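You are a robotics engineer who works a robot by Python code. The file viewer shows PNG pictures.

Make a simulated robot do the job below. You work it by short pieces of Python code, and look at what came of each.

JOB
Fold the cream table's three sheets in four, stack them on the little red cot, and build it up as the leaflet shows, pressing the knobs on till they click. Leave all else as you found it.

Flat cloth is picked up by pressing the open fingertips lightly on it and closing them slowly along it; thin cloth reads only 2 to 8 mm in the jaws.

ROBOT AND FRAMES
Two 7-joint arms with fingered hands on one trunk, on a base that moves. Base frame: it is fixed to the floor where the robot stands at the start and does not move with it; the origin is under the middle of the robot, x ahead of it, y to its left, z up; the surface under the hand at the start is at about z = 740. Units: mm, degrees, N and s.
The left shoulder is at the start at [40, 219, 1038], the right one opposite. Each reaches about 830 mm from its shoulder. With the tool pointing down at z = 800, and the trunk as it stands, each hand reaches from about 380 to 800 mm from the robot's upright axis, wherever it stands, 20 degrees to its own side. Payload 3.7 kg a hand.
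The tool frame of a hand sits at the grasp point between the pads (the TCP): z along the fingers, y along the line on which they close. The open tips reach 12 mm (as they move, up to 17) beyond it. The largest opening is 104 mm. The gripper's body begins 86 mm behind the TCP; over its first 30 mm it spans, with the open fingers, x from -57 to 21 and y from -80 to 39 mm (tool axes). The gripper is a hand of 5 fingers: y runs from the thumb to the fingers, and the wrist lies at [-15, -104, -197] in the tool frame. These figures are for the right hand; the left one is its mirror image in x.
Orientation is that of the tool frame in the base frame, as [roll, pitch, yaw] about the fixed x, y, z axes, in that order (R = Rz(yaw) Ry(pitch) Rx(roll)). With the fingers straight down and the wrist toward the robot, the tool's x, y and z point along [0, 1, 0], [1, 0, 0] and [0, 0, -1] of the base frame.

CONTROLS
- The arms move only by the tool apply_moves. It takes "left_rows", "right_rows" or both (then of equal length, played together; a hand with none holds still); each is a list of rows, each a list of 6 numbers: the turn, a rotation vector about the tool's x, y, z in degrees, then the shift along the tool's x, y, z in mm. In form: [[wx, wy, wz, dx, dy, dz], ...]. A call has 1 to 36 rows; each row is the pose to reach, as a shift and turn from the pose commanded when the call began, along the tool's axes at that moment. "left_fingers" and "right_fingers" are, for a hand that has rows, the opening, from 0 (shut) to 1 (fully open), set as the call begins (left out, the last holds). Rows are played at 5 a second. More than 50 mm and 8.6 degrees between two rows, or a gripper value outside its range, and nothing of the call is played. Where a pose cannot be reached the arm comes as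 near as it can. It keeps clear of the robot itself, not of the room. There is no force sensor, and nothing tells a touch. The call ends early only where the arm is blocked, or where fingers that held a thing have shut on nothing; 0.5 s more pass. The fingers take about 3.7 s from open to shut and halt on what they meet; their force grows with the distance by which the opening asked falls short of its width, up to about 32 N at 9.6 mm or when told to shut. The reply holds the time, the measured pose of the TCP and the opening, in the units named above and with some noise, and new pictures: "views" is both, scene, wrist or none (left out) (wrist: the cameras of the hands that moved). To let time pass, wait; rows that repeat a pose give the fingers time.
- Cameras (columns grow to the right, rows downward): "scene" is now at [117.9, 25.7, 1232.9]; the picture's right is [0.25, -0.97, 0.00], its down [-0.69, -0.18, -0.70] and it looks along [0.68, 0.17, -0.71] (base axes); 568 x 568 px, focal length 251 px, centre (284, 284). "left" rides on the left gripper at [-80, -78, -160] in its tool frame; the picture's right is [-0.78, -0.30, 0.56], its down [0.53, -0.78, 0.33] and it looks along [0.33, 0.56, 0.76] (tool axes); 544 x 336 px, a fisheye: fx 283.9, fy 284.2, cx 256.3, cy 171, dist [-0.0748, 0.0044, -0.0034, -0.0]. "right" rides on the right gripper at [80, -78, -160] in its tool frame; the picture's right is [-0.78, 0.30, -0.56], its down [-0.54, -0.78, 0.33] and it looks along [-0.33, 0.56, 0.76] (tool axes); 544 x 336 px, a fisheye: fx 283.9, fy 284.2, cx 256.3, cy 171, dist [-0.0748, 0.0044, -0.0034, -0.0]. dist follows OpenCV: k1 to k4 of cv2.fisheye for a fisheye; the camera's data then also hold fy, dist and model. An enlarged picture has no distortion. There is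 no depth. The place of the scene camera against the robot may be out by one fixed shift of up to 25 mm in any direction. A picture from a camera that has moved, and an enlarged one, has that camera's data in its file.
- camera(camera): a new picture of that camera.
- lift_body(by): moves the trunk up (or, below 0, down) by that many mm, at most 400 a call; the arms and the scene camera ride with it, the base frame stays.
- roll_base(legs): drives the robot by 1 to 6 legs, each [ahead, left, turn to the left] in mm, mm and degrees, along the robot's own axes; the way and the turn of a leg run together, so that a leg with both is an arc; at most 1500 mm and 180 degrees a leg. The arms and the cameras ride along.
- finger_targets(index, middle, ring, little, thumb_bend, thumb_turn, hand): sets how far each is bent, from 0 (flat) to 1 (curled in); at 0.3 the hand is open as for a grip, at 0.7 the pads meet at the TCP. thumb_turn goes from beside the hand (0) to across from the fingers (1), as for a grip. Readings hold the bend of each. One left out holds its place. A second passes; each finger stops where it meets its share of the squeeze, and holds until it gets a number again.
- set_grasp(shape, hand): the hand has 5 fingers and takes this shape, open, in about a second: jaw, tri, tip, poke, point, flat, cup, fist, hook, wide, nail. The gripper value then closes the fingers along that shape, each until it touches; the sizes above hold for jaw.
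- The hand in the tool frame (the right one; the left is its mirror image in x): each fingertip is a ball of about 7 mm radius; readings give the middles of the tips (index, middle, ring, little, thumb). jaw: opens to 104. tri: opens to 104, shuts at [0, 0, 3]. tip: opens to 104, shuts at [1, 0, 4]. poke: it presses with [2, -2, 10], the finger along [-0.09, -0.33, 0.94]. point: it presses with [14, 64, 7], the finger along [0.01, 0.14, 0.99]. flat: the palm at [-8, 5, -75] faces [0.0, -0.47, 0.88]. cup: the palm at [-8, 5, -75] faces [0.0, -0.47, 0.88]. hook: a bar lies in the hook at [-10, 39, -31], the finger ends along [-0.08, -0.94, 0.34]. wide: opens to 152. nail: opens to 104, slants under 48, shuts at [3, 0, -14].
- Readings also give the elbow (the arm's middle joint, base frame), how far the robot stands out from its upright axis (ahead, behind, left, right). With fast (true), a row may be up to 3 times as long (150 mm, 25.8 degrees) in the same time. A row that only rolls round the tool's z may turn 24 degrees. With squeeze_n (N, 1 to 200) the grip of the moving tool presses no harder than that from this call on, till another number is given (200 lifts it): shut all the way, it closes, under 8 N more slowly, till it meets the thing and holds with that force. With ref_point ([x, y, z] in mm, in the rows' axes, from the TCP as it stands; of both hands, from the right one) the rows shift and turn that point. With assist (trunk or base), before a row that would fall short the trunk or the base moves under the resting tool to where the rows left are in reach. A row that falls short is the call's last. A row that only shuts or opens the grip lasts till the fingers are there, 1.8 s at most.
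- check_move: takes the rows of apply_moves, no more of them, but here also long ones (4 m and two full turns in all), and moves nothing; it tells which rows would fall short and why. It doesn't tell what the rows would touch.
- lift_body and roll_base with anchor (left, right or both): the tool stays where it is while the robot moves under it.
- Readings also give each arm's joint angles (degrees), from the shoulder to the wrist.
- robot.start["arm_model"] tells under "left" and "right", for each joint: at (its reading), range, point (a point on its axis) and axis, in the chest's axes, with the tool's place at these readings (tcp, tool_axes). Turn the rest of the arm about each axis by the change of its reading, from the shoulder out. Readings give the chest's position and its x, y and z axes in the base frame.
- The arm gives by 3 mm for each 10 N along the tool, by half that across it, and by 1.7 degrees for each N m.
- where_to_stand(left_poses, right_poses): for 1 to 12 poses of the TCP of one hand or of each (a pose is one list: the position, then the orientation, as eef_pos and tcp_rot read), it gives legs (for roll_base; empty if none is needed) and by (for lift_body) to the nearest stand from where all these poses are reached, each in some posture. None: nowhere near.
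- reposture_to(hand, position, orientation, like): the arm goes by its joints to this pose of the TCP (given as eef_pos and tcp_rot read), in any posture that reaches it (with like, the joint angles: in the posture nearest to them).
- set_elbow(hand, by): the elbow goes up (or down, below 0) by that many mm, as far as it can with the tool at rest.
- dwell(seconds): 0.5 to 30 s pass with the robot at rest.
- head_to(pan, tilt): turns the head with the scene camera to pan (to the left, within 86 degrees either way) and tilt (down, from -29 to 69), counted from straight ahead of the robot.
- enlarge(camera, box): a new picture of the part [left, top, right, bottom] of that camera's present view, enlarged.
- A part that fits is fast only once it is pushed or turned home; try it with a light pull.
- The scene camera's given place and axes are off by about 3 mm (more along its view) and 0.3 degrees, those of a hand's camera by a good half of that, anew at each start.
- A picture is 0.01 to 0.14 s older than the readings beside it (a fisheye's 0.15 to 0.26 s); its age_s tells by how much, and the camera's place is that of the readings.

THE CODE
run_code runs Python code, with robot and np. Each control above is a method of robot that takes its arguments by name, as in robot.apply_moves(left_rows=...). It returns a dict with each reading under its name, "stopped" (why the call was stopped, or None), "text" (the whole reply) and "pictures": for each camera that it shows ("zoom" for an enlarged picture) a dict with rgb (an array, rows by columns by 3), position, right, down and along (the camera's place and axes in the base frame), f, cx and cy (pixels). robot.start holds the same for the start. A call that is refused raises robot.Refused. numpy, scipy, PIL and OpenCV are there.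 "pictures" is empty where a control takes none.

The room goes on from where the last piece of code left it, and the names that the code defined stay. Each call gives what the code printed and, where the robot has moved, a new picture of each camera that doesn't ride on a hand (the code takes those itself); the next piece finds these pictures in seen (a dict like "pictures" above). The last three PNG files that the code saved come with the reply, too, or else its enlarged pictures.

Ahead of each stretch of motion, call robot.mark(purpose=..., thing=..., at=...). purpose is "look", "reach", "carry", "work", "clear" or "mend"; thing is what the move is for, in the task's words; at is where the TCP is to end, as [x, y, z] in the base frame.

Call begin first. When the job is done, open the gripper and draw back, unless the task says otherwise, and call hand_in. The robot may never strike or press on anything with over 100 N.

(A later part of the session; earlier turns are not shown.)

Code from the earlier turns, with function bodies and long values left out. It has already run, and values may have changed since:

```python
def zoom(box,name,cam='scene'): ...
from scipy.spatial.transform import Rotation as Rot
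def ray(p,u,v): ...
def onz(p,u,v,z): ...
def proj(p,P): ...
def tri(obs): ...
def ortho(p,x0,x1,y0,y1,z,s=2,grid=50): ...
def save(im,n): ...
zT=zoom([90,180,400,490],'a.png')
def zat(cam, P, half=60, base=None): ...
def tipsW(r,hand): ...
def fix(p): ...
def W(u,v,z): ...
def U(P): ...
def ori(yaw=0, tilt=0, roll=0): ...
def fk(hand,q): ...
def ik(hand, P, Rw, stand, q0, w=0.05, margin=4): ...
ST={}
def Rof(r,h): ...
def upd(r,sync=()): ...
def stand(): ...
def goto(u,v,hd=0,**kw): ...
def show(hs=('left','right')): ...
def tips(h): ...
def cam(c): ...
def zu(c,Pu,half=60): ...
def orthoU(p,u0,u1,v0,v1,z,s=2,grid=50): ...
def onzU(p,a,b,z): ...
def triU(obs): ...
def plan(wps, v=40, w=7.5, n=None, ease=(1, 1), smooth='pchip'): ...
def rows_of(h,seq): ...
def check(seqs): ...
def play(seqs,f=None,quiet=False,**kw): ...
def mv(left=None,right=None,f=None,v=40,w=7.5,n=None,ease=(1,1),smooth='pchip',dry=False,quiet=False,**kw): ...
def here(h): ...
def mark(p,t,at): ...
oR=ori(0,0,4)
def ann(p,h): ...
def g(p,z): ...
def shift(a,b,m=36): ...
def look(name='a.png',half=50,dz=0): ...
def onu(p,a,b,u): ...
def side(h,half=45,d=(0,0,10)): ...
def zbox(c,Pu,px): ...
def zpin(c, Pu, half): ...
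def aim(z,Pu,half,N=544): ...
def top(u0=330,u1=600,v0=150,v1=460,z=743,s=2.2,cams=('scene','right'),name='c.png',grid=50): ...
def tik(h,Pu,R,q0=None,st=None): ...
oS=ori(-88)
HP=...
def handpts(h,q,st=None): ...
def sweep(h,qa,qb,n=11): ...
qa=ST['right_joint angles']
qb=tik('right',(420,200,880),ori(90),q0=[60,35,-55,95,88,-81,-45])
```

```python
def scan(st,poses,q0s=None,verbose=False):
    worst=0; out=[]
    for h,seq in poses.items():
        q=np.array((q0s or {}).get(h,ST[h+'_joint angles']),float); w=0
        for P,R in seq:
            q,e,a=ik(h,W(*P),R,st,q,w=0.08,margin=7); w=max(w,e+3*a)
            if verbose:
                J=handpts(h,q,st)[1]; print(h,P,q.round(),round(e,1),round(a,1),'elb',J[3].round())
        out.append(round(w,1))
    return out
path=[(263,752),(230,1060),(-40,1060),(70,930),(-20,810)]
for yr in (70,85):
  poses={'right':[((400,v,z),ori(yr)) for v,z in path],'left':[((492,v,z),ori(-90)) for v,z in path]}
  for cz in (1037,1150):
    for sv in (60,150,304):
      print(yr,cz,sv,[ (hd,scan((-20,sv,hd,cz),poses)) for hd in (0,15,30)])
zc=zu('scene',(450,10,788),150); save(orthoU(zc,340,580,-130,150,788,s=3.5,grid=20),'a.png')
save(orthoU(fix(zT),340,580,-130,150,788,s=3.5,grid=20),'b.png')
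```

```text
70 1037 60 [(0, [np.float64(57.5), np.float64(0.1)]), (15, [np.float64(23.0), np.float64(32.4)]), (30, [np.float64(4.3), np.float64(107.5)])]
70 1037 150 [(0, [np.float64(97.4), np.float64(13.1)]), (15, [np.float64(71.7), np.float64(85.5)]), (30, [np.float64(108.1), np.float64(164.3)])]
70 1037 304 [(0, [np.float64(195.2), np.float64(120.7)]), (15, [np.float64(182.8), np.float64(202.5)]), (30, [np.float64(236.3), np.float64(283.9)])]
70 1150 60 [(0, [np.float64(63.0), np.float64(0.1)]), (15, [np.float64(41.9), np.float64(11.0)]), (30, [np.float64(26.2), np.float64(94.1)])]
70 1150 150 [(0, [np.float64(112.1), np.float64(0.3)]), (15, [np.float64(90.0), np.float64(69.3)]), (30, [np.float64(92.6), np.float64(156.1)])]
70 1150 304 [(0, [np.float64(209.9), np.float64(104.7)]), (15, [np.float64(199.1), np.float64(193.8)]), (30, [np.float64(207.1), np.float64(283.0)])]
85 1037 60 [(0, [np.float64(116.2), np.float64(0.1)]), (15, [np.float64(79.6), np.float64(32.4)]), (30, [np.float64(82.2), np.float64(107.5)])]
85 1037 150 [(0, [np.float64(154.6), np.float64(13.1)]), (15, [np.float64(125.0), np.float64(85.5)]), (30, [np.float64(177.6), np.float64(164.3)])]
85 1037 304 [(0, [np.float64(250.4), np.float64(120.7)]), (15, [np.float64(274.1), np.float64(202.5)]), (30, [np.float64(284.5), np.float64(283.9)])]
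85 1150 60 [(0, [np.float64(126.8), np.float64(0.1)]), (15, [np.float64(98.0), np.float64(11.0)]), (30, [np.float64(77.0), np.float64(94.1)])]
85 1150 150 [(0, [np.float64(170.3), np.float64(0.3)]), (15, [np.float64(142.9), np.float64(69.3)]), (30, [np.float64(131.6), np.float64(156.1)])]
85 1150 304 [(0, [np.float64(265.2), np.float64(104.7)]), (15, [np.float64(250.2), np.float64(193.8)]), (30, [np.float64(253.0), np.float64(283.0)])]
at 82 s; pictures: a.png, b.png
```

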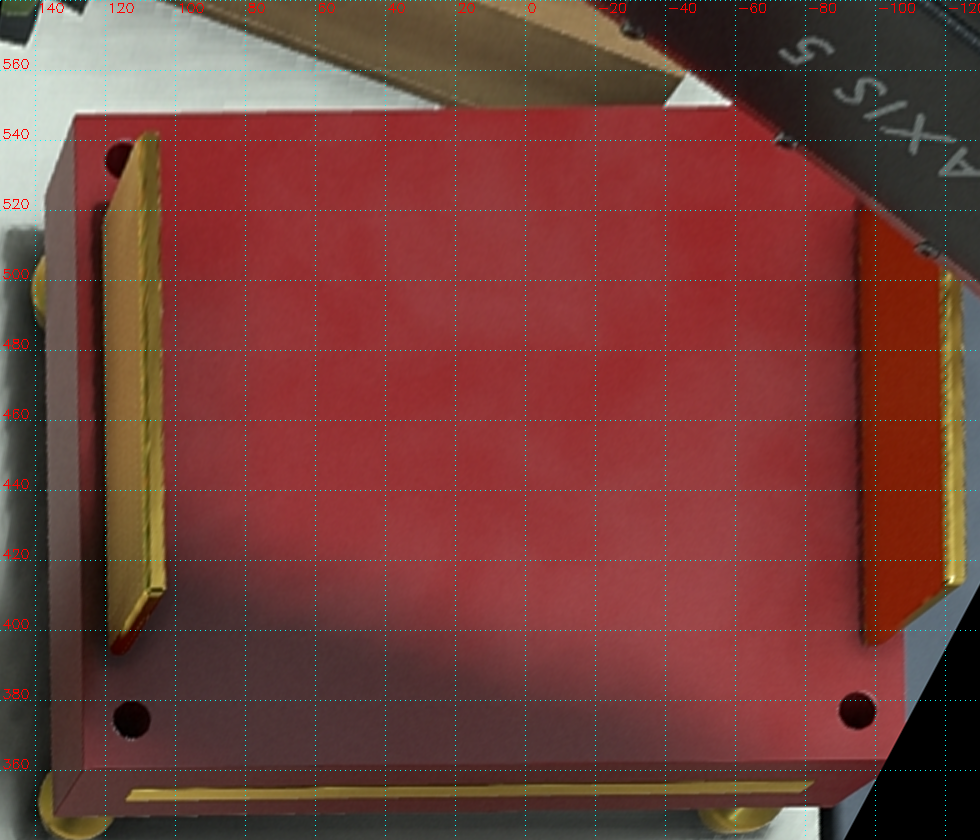

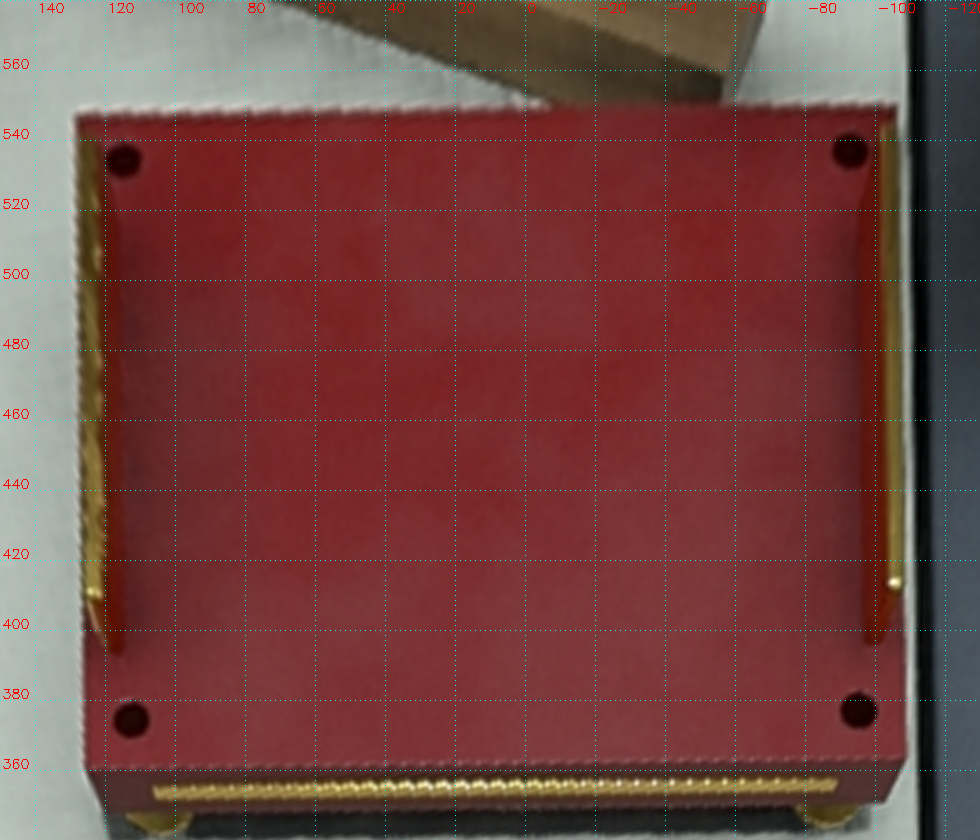

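```python
qm={'right':[60,35,-55,95,88,-81,-45]}
path=[(263,752),(230,1060),(-40,1060),(70,930),(-20,810)]
for yr in (90,):
  for near in ('right','left'):
    poses={'right':[((405 if near=='right' else 500,v,z),ori(yr)) for v,z in path],'left':[((405 if near=='left' else 500,v,z),ori(-90)) for v,z in path]}
    for cz in (1037,1150,1220):
      for su in (-20,30):
        print(near,cz,su,[ (sv,[float(x) for x in scan((su,sv,0,cz),poses,qm)]) for sv in (60,120,200)])
```

```text
right 1037 -20 [(60, [0.1, 0.2]), (120, [0.1, 2.9]), (200, [0.1, 49.0])]
right 1037 30 [(60, [0.1, 0.1]), (120, [0.1, 0.2]), (200, [0.1, 21.3])]
right 1150 -20 [(60, [0.2, 0.2]), (120, [0.1, 0.2]), (200, [0.1, 27.6])]
right 1150 30 [(60, [0.1, 0.1]), (120, [0.1, 0.1]), (200, [0.2, 2.1])]
right 1220 -20 [(60, [0.3, 0.3]), (120, [0.2, 0.4]), (200, [0.1, 37.0])]
right 1220 30 [(60, [0.2, 0.1]), (120, [0.2, 0.1]), (200, [0.2, 6.2])]
left 1037 -20 [(60, [8.6, 0.1]), (120, [0.3, 0.1]), (200, [0.1, 1.9])]
left 1037 30 [(60, [0.2, 0.1]), (120, [0.1, 0.1]), (200, [0.1, 0.2])]
left 1150 -20 [(60, [23.7, 0.1]), (120, [0.6, 0.1]), (200, [0.3, 0.2])]
left 1150 30 [(60, [0.4, 0.1]), (120, [0.2, 0.1]), (200, [0.1, 0.2])]
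left 1220 -20 [(60, [46.9, 0.1]), (120, [13.4, 0.1]), (200, [0.6, 0.2])]
left 1220 30 [(60, [14.5, 0.1]), (120, [0.4, 0.1]), (200, [0.2, 0.2])]
at 82 s; pictures: none, as the robot has not moved
```

```python
def repost(h,Pu,R,like=None):
    kw=dict(hand=h,position=[float(x) for x in W(*Pu)],orientation=[float(x) for x in R.as_euler('xyz',degrees=True)])
    if like is not None: kw['like']=[float(x) for x in like]
    r=upd(robot.reposture_to(**kw),(h,)); show((h,)); return r
mark('reach','green sheet',(420,90,970))
r=mv(None,[((460,170,900),ori(0,8,2)),((400,70,960),ori(0,15,0))],f=46)
qb=tik('right',(420,90,960),ori(60),q0=[70,40,-50,105,90,-87,-10])
sweep('right',ST['right_joint angles'],qb)
```

```text
right tcp [399.4  67.9 961. ] err [-0.6 -2.1  1. ] 0.3 w 44.2 q [  82.   70.  -58.  140. -121.   88. -114.] elb [ 147. -206. 1030.]
t 84.0 stopped None chest [ -20.3  303.  1037.5]
right [420  90 960] [ 71.  56. -41. 108.  97. -88. -10.] 0.0 0.0 elbow [ 203. -171.  990.]
0.0 tip [401.  68. 952.] min [246.   9. 937.] max [ 457.  169. 1125.]
0.1 tip [360. 170. 959.] min [260.  48. 958.] max [ 418.  180. 1165.]
0.2 tip [ 317.  245. 1027.] min [ 260.   44. 1001.] max [ 382.  259. 1219.]
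0.3 tip [ 304.  272. 1134.] min [ 256.   40. 1054.] max [ 378.  294. 1241.]
0.4 tip [ 341.  246. 1237.] min [ 302.   30. 1113.] max [ 400.  279. 1267.]
0.5 tip [ 418.  183. 1291.] min [ 315.    3. 1150.] max [ 445.  229. 1316.]
0.6 tip [ 506.  114. 1274.] min [ 329.    5. 1092.] max [ 523.  176. 1285.]
0.7 tip [ 566.   68. 1193.] min [ 342.   10. 1049.] max [ 580.  129. 1236.]
0.8 tip [ 571.   57. 1084.] min [ 350.    2. 1045.] max [ 589.  123. 1191.]
0.9 tip [516.  72. 992.] min [309.   1. 983.] max [ 542.  132. 1158.]
1.0 tip [420.  90. 949.] min [289.  -8. 949.] max [ 493.  144. 1157.]
at 84 s; pictures: scene
```

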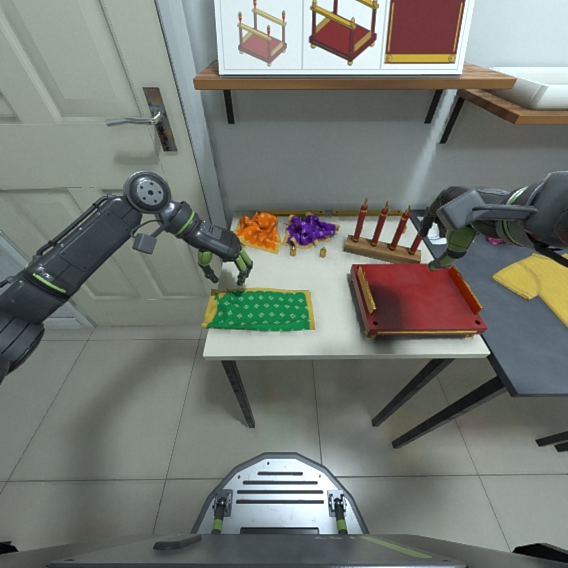

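```python
mark('reach','green sheet',(410,130,950))
qb=tik('right',(410,130,950),ori(70),q0=[70,40,-50,105,90,-87,-10])
try:
    r=repost('right',(410,130,950),ori(70),like=qb)
except robot.Refused as e:
    print('refused',e)
```

```text
right [410 130 950] [ 71.  50. -42. 108.  98. -89. -14.] 0.0 0.0 elbow [ 225. -152.  981.]
right tcp [410.2 129.8 950.1] err [0. 0. 0.] 0.0 w 44.4 q [ 71.  50. -42. 109.  98. -90. -14.] elb [ 225. -150.  981.]
t 89.4 stopped None chest [ -19.4  303.2 1036.3]
at 89 s; pictures: scene
```

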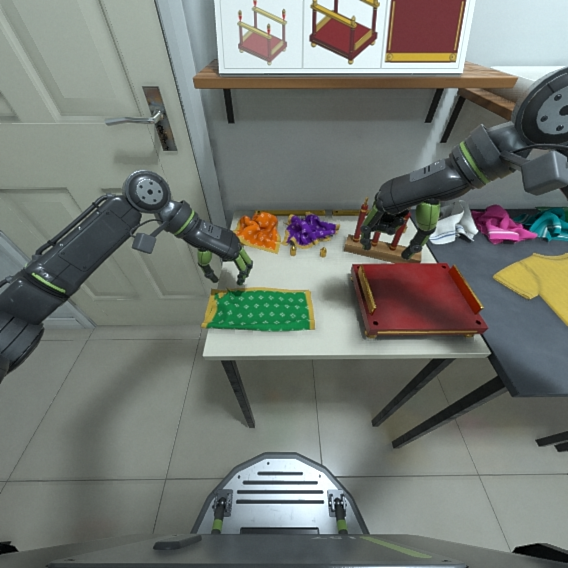

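```python
mark('reach','green sheet',(492,263,770))
goto(30,200)
r=upd(robot.set_grasp(shape='tri',hand='right')); print(r['right_fingertips']); show()
top(360,540,190,500,s=3,cams=('scene',),grid=20)
top(360,540,190,340,s=4,cams=('left','right'),grid=10,name='a.png')
```

```text
base [ 26.7 202.    0. ] 0.0 None
[[7.5, 55.3, 5.0], [-8.7, 54.6, 4.0], [-25.1, -6.9, -54.7], [-36.0, -8.0, -63.0], [-0.3, -59.2, 1.5]]
left tcp [527.5 319.2 806.1] err [ 0.   0.1 -0.2] 0.1 w 41.4 q [ 61.  34. -50.  87.  91. -84. -46.] elb [309. 588. 918.]
right tcp [457.5  26.  950.4] err [ 0.2 -0.1 -0.1] 0.0 w 101.0 q [ 71.  50. -42. 108.  98. -90. -14.] elb [ 271. -254.  981.]
t 92.2 stopped None chest [  28.1  201.4 1036.2]
at 92 s; pictures: scene, c.png, a.png
```

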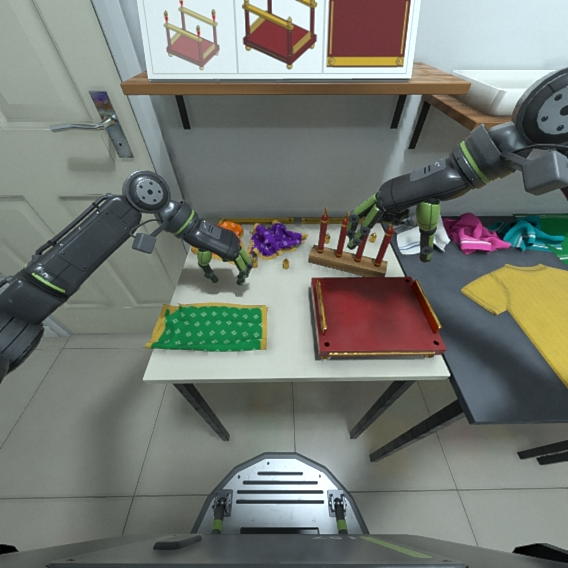

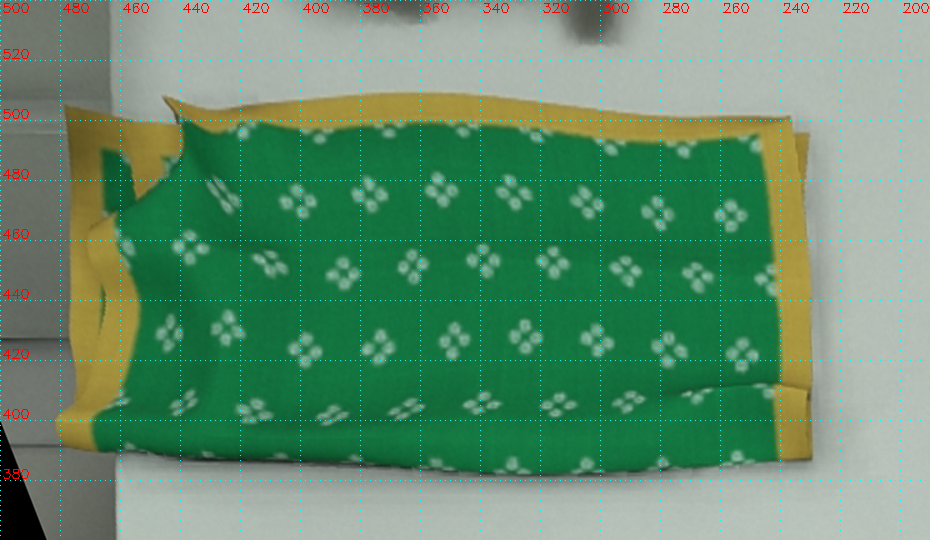

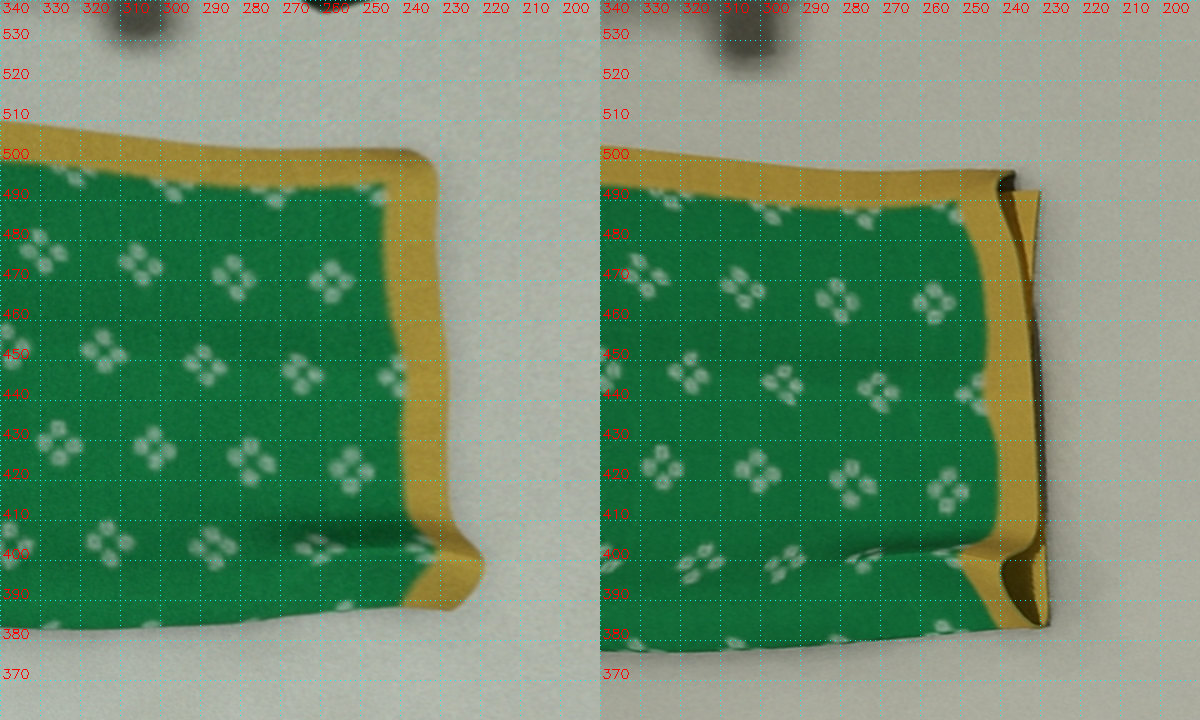

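```python
oA=ori(-90,0,4); oB=ori(90,0,0)
wl=[((410,290,800),ori(-90,0,3)),((394,270,790),oA),((396,267,772),oA)]
wr=[((480,140,900),ori(85)),((492,255,840),oB),((488,271,772),oB)]
mv(wl,wr,dry=True)
mark('reach','green sheet',(488,271,772))
r=mv(wl,wr,f=46,v=32)
for h in('left','right'): print(tips(h)[[0,1,4]].round(1))
save(np.hstack([zu('left',here('left')+[20,0,0],75)['rgb'],zu('right',here('right')+[-20,0,0],75)['rgb']]),'a.png')
save(zu('scene',(440,265,830),130)['rgb'],'b.png')
top(360,540,190,340,s=4,cams=('left','right'),grid=10,name='c.png')
```

```text
12 rows
every row is in reach
left fingertips at the last pose, as now bent (base frame): [[358.0, 283.0, 768.0], [375.0, 285.0, 770.0], [383.0, 321.0, 830.0], [394.0, 324.0, 836.0], [360.0, 339.0, 769.0]]
right fingertips at the last pose, as now bent (base frame): [[439.0, 379.0, 768.0], [456.0, 381.0, 768.0], [479.0, 321.0, 827.0], [490.0, 322.0, 834.0], [460.0, 267.0, 770.0]]
left tcp [396.1 267.6 772.4] err [0.1 0.6 0.4] 0.3 w 45.8 q [ 49.  41. -53. 120.  78. -75. -25.] elb [263. 616. 880.]
right tcp [488.1 270.3 771.5] err [ 0.1 -0.7 -0.5] 0.3 w 45.8 q [ 63.  13. -63.  85.  78. -73. -29.] elb [348. -75. 901.]
t 96.1 stopped None chest [  28.   202.5 1035.9]
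[[388.5 237.5 768.3]
 [404.7 238.2 770.7]
 [396.4 298.5 769.2]]
[[479.6 300.6 767.1]
 [496.9 300.8 767.3]
 [488.3 240.  768.6]]
at 96 s; pictures: scene, a.png, b.png, c.png
```

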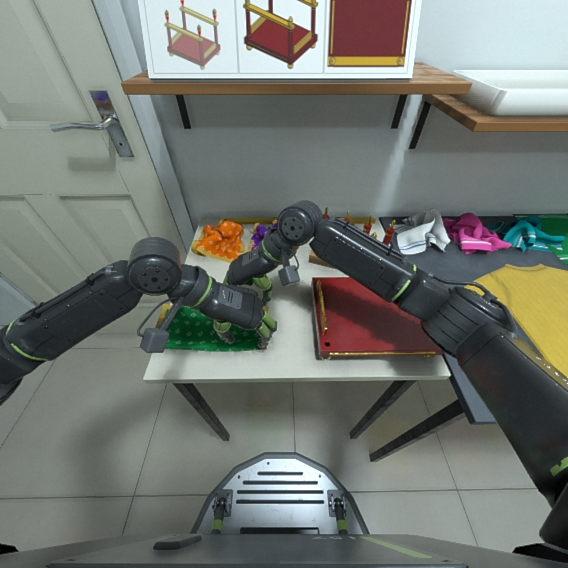

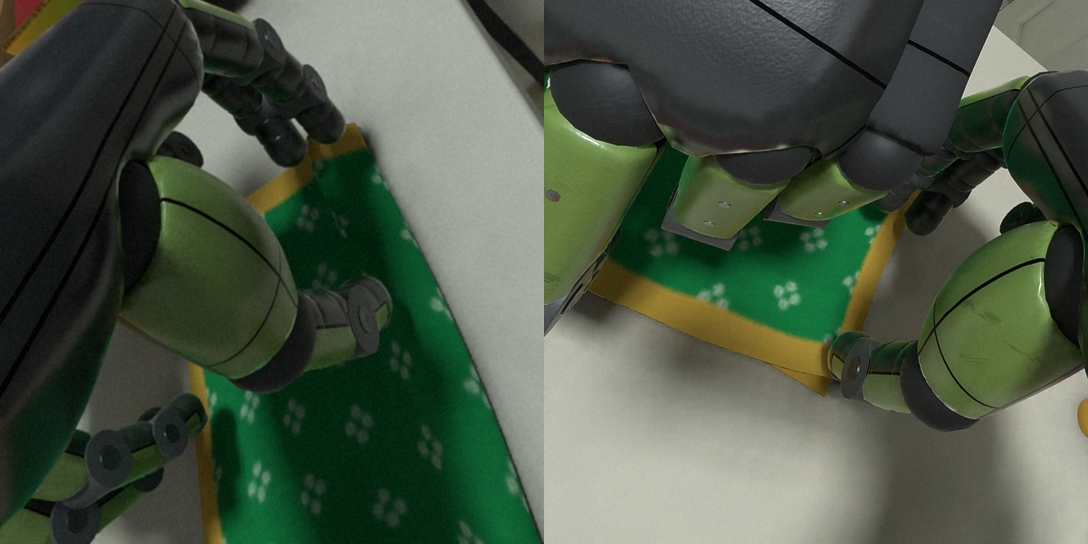

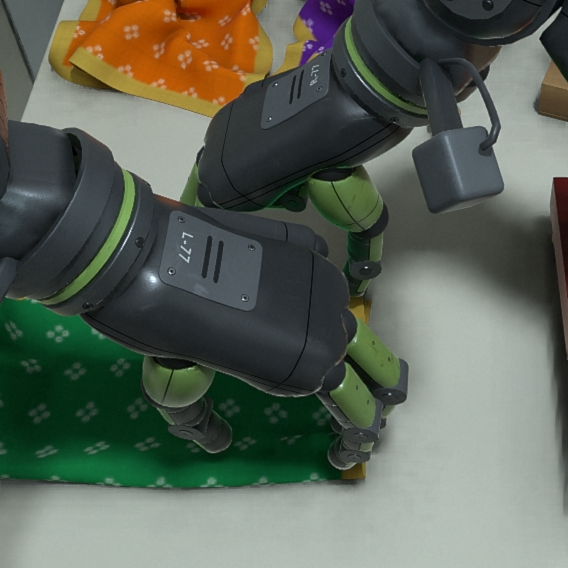

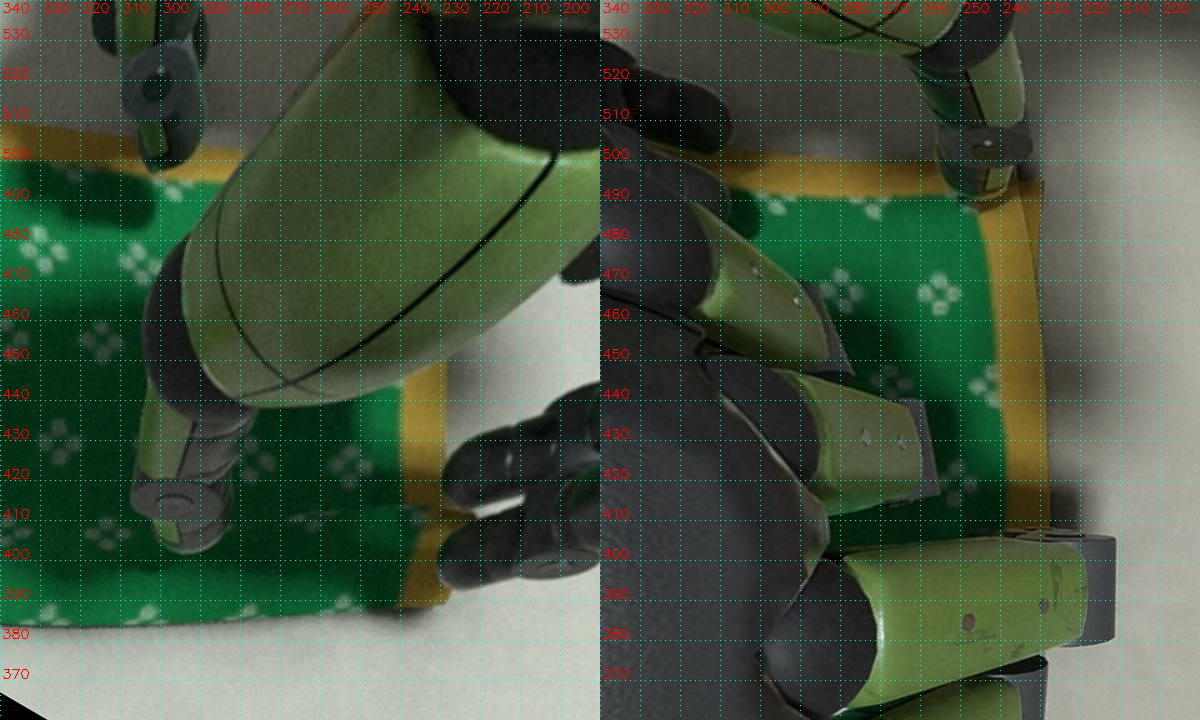

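```python
oA=ori(-90,0,2.5)
mark('reach','green sheet',(486,271,750))
r=mv([((399,266.5,748.5),oA)],[((486,272,749.5),oB)],v=12)
for h in('left','right'): print(tips(h)[[0,1,4]].round(1))
save(np.hstack([zu('left',here('left')+[10,0,0],55)['rgb'],zu('right',here('right')+[-10,0,0],55)['rgb']]),'a.png')
```

```text
left tcp [398.9 266.7 752.1] err [-0.1  0.2  3.6] 0.3 w 46.2 q [ 47.  40. -54. 117.  78. -73. -28.] elb [258. 613. 872.]
right tcp [486.3 272.4 755.5] err [0.3 0.4 6. ] 0.2 w 46.5 q [ 61.  13. -64.  84.  77. -72. -30.] elb [344. -73. 892.]
t 97.6 stopped None chest [  26.3  202.3 1036. ]
[[390.8 237.8 748. ]
 [407.5 237.2 750.4]
 [399.1 297.5 748.7]]
[[479.  302.5 751.3]
 [495.6 301.2 753.1]
 [486.5 242.1 752.4]]
at 98 s; pictures: scene, a.png
```

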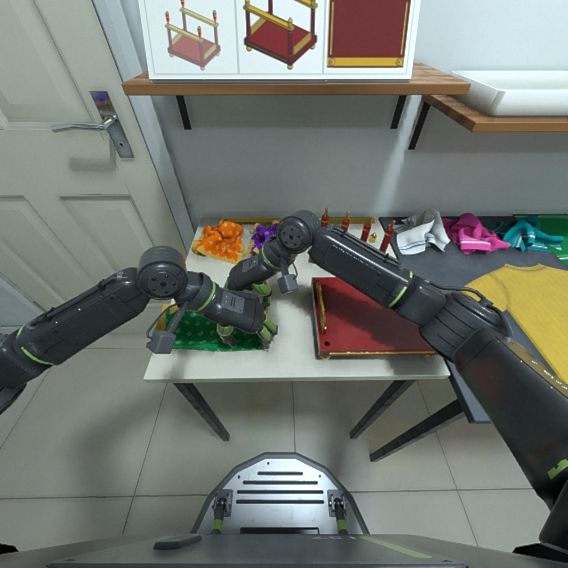

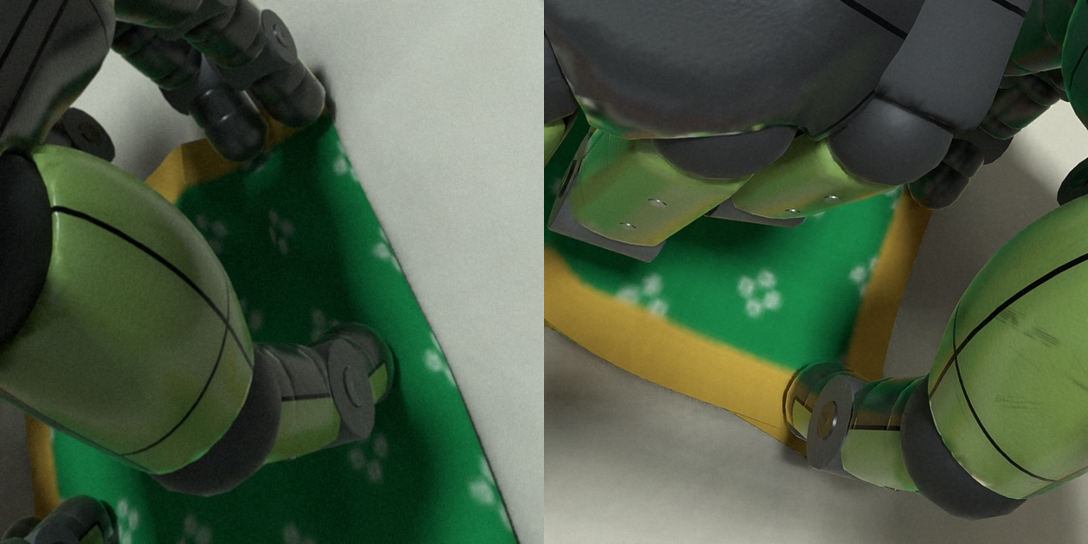

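```python
r=mv([((399,266.5,748.5),oA)],[((486,272,751.7),oB)],n=1,quiet=True)
r=mv([((399,266.5,748.5),oA)],[((486,272,751.7),oB)],n=1,f=0,squeeze_n=10)
for h in('left','right'): print(tips(h)[[0,1,4]].round(1))
save(np.hstack([zu('left',here('left')+[10,0,0],55)['rgb'],zu('right',here('right')+[-10,0,0],55)['rgb']]),'a.png')
save(zu('scene',(440,300,770),130)['rgb'],'b.png')
```

```text
left tcp [400.1 265.4 753.3] err [ 1.1 -1.1  4.8] 0.5 w 0.0 q [ 47.  40. -54. 117.  78. -73. -28.] elb [259. 613. 872.]
right tcp [486.2 272.3 756. ] err [0.2 0.3 4.3] 0.3 w 0.0 q [ 61.  13. -64.  84.  77. -72. -30.] elb [344. -73. 893.]
t 101.0 stopped None chest [  26.7  202.1 1036. ]
[[391.7 263.4 748.7]
 [407.8 261.6 748.2]
 [399.7 278.  750.1]]
[[475.6 274.5 752. ]
 [495.4 273.9 752.5]
 [485.4 262.3 751.5]]
at 101 s; pictures: scene, a.png, b.png
```

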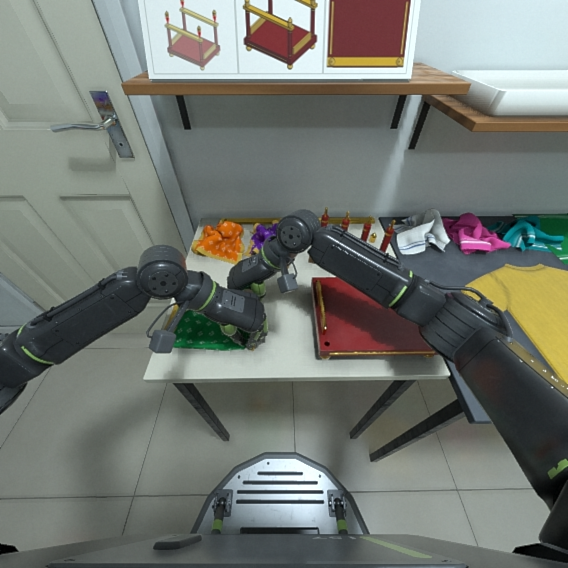

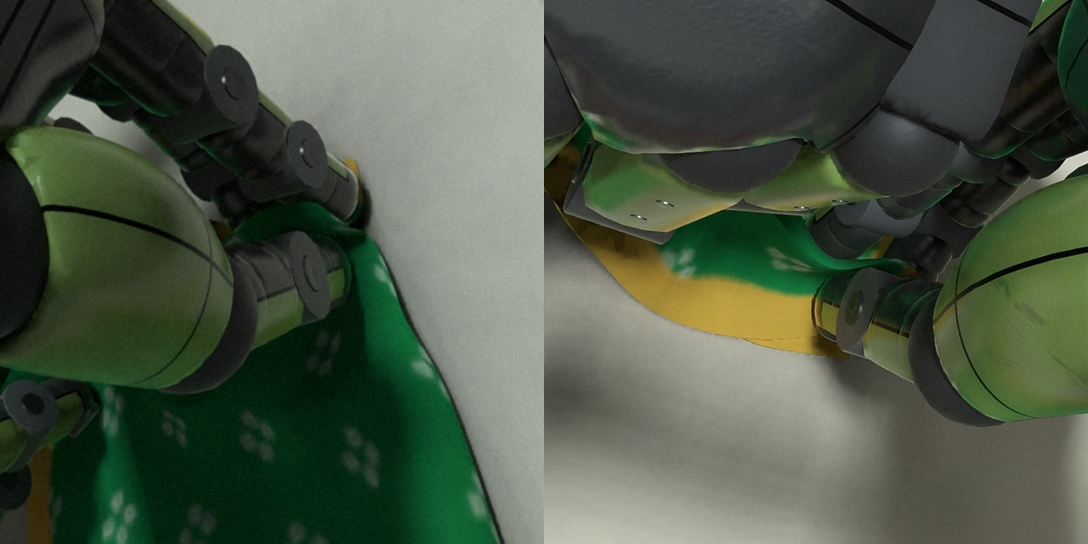

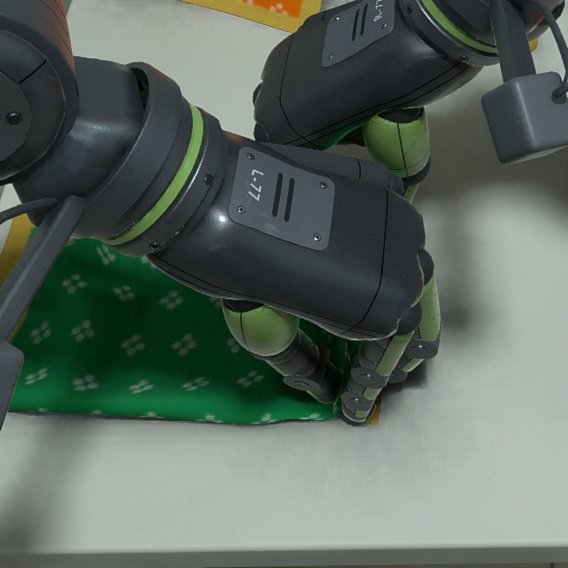

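```python
mark('work','green sheet',(488,265,870))
r=mv([((399,266,775),oA),((400,262,870),oA)],[((486,270,778),oB),((489,266,873),oB)],v=25)
save(np.hstack([zu('left',here('left')+[30,30,-60],95)['rgb'],zu('right',here('right')+[-30,10,-60],95)['rgb']]),'a.png')
save(zu('scene',(440,300,800),130)['rgb'],'b.png')
```

```text
left tcp [400.3 263.  869.8] err [ 0.3  1.  -0.2] 0.3 w 0.0 q [ 61.  37. -48. 119.  89. -85. -18.] elb [303. 600. 922.]
right tcp [488.8 265.5 872.7] err [-0.2 -0.5 -0.3] 0.3 w 0.0 q [ 72.  12. -57.  86.  84. -82. -24.] elb [368. -70. 950.]
t 103.1 stopped None chest [  28.4  202.6 1035.9]
at 103 s; pictures: scene, a.png, b.png
```

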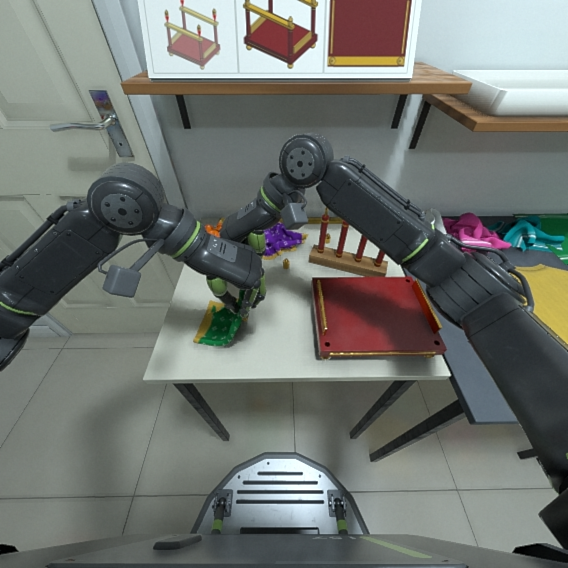

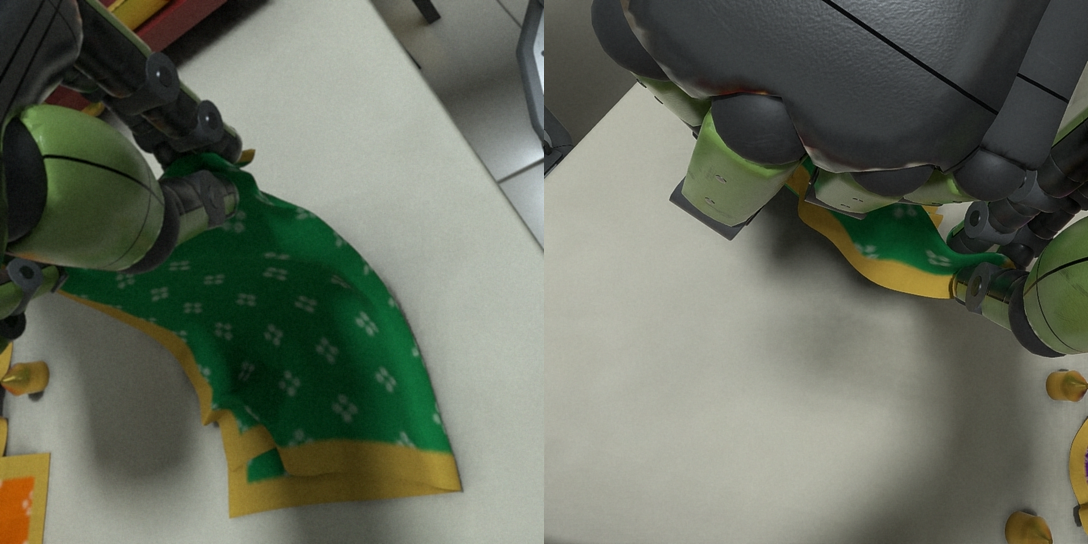

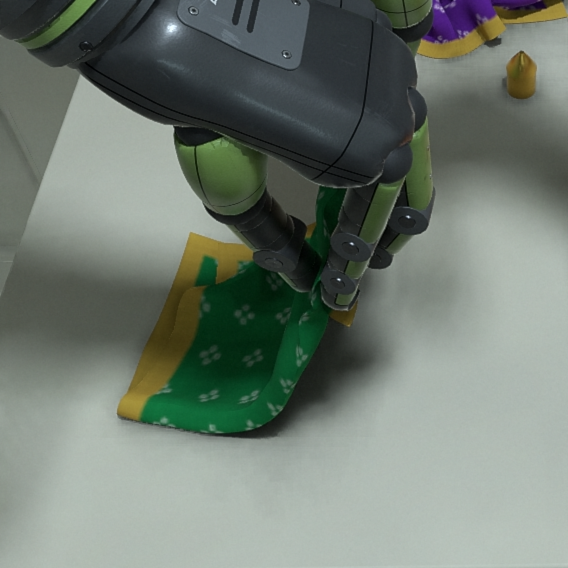

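```python
def pair(u,v,z,du=89,dv=3,dz=3): return [((u,v,z),oA)],[((u+du,v+dv,z+dz),oB)]
def pairs(pts,**k):
    L=[];R=[]
    for p in pts:
        a,b=pair(*p,**k); L+=a;R+=b
    return L,R
mark('carry','green sheet',(501,133,1033))
wl,wr=pairs([(404,245,950),(410,200,1015),(412,130,1030)])
mv(wl,wr,dry=True)
r=mv(wl,wr,v=25)
save(np.hstack([zu('left',here('left')+[40,0,-100],95)['rgb'],zu('right',here('right')+[-40,0,-100],95)['rgb']]),'a.png')
zs_=zu('scene',(450,130,920),130); save(zs_['rgb'],'b.png')
```

```text
9 rows
every row is in reach
left fingertips at the last pose, as now bent (base frame): [[386.0, 174.0, 1026.0], [403.0, 175.0, 1025.0], [416.0, 185.0, 1096.0], [428.0, 186.0, 1102.0], [393.0, 188.0, 1026.0]]
right fingertips at the last pose, as now bent (base frame): [[472.0, 191.0, 1029.0], [491.0, 192.0, 1029.0], [507.0, 189.0, 1099.0], [520.0, 189.0, 1103.0], [482.0, 181.0, 1029.0]]
left tcp [ 412.8  130.9 1030.3] err [0.8 0.9 0.3] 0.2 w 0.0 q [ 89.  10. -50.  96.  93. -92.  -4.] elb [ 383.  460. 1043.]
right tcp [ 501.   133.  1032.5] err [ 0.  -0.  -0.5] 0.1 w 0.0 q [  87.   23.  -44.   81.  100. -101.  -28.] elb [ 363. -130. 1035.]
t 106.7 stopped None chest [  28.6  201.  1036.7]
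at 107 s; pictures: scene, a.png, b.png
```

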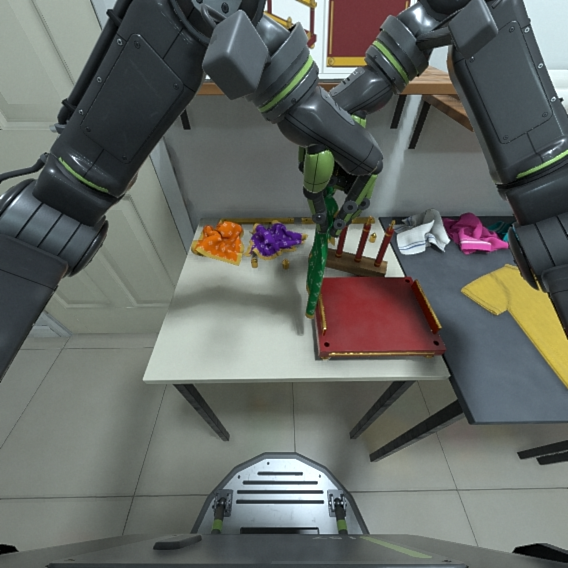

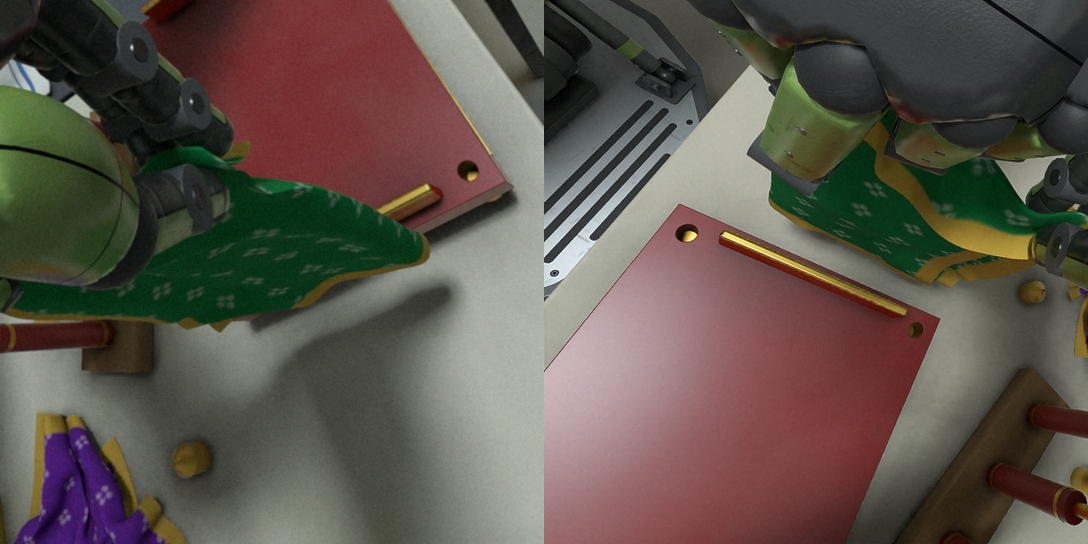

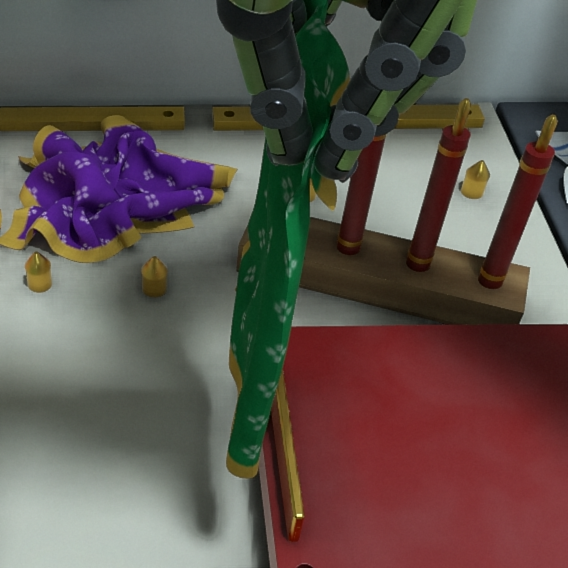

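```python
a=zu('left',here('left')+[40,0,-100],95); b=zu('right',here('right')+[-40,0,-100],95)
print(triU([(zs_,242,474),(a,428,255)]), triU([(zs_,242,474),(b,769-544,203)]))
print(triU([(a,188,329),(b,1000-544,290)]))
print(onu(zs_,242,474,395))
```

```text
(array([412.2, 147.1, 821.7]), [2.6, 2.6]) (array([406.3, 142. , 827.9]), [3.9, 3.9])
(array([546. , 141.9, 861. ]), [9.0, 9.0])
[395.  147.8 847.7]
at 107 s; pictures: 337_zoom.png, 339_zoom.png
```

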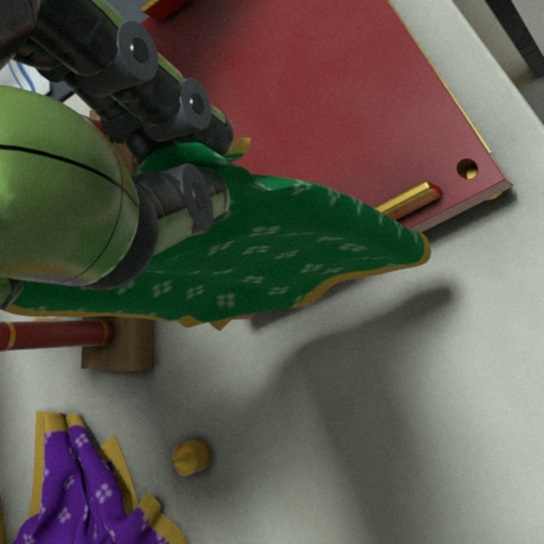

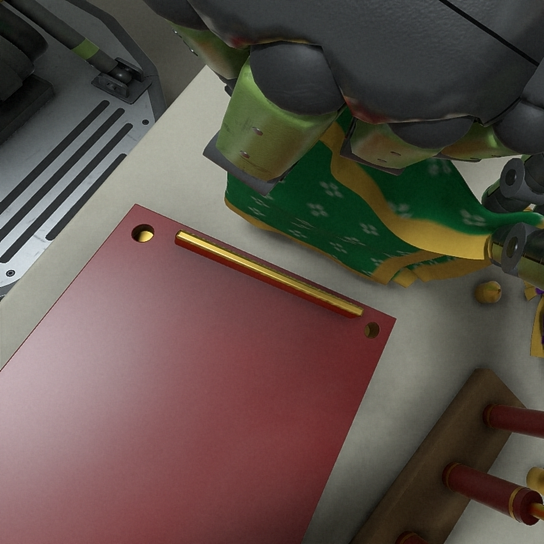

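```python
mark('work','green sheet',(497,-47,888))
wl,wr=pairs([(409,95,1027),(408,60,993),(408,0,935),(408,-50,886)])
mv(wl,wr,dry=True)
r=mv(wl,wr,v=20)
save(np.hstack([zu('left',(450,20,800),95)['rgb'],zu('scene',(450,10,820),120)['rgb'][:544,:544]]),'a.png')
top(360,560,-110,130,z=789,s=2.6,cams=('scene','left'),grid=20,name='c.png')
```

```text
9 rows
every row is in reach
left fingertips at the last pose, as now bent (base frame): [[403.0, -5.0, 882.0], [420.0, -4.0, 882.0], [433.0, 5.0, 952.0], [445.0, 7.0, 958.0], [410.0, 9.0, 882.0]]
right fingertips at the last pose, as now bent (base frame): [[489.0, 11.0, 885.0], [508.0, 13.0, 885.0], [524.0, 9.0, 955.0], [536.0, 10.0, 959.0], [499.0, 1.0, 885.0]]
left tcp [408.7 -50.  886.2] err [ 0.7 -0.   0.2] 0.2 w 0.0 q [ 95. -10. -86.  76.  94. -57.  -4.] elb [ 374.  346. 1062.]
right tcp [496.9 -47.3 888.1] err [-0.1 -0.3 -0.9] 0.2 w 0.0 q [ 64.  49. -39.  88. 103. -98. -53.] elb [ 268. -248.  954.]
t 110.3 stopped None chest [  28.2  199.3 1034.7]
at 110 s; pictures: scene, a.png, c.png
```

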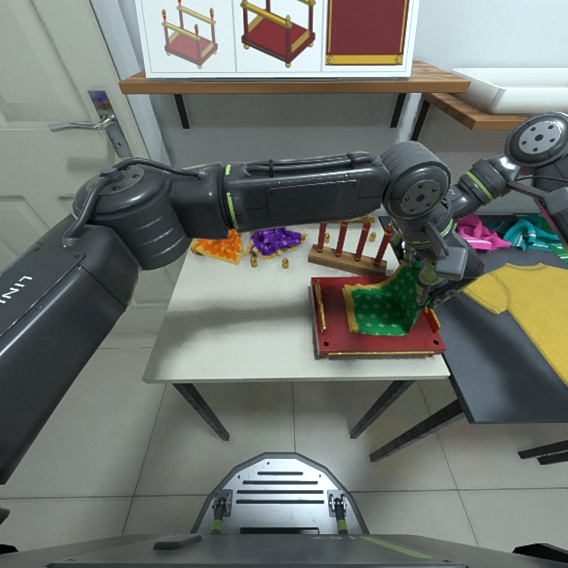

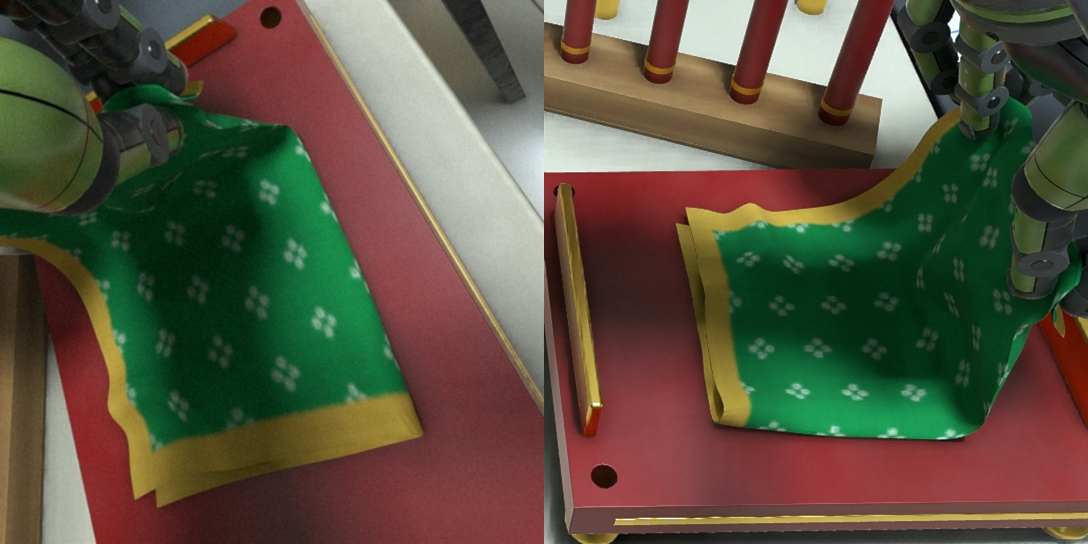

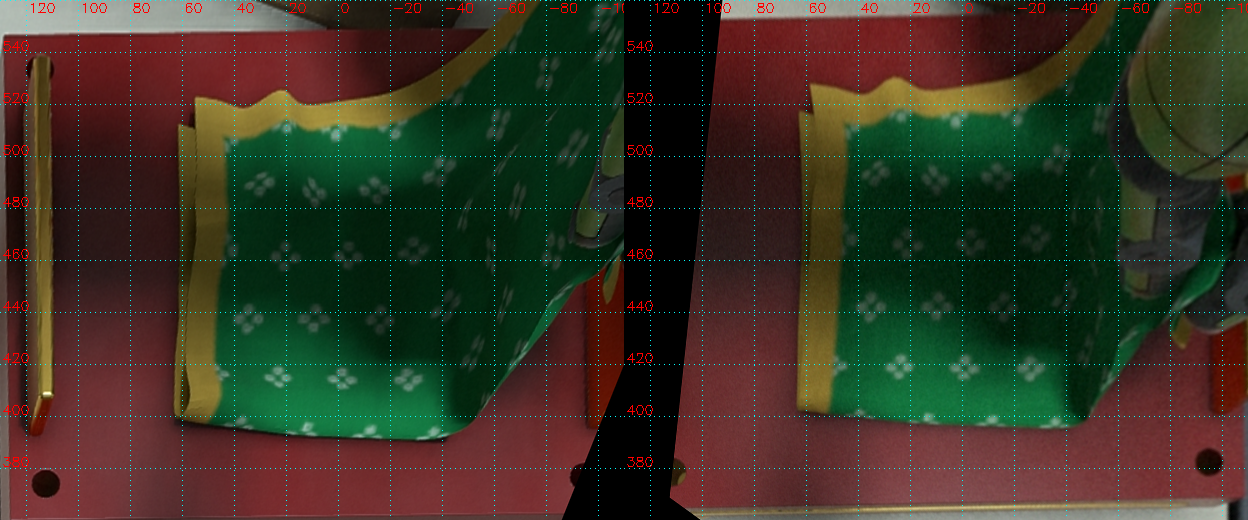

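```python
mark('work','green sheet',(497,3,822))
wl,wr=pairs([(408,-64,868),(408,-40,862),(408,-15,845),(408,0,820)])
r=mv(wl,wr,v=14)
save(np.hstack([zu('left',(450,10,800),75)['rgb'],zu('right',(450,0,800),75)['rgb']]),'a.png')
save(zu('scene',(450,10,810),110)['rgb'],'b.png')
```

```text
left tcp [4.083e+02 8.000e-01 8.202e+02] err [0.3 0.8 0.2] 0.3 w 0.0 q [ 89.  -0. -92.  88.  87. -51.  -2.] elb [ 383.  399. 1028.]
right tcp [497.1   3.3 822.6] err [ 0.1  0.3 -0.4] 0.4 w 0.0 q [ 57.  45. -42.  92.  97. -90. -52.] elb [ 269. -232.  920.]
t 112.9 stopped None chest [  28.2  200.  1035.9]
at 113 s; pictures: scene, a.png, b.png
```

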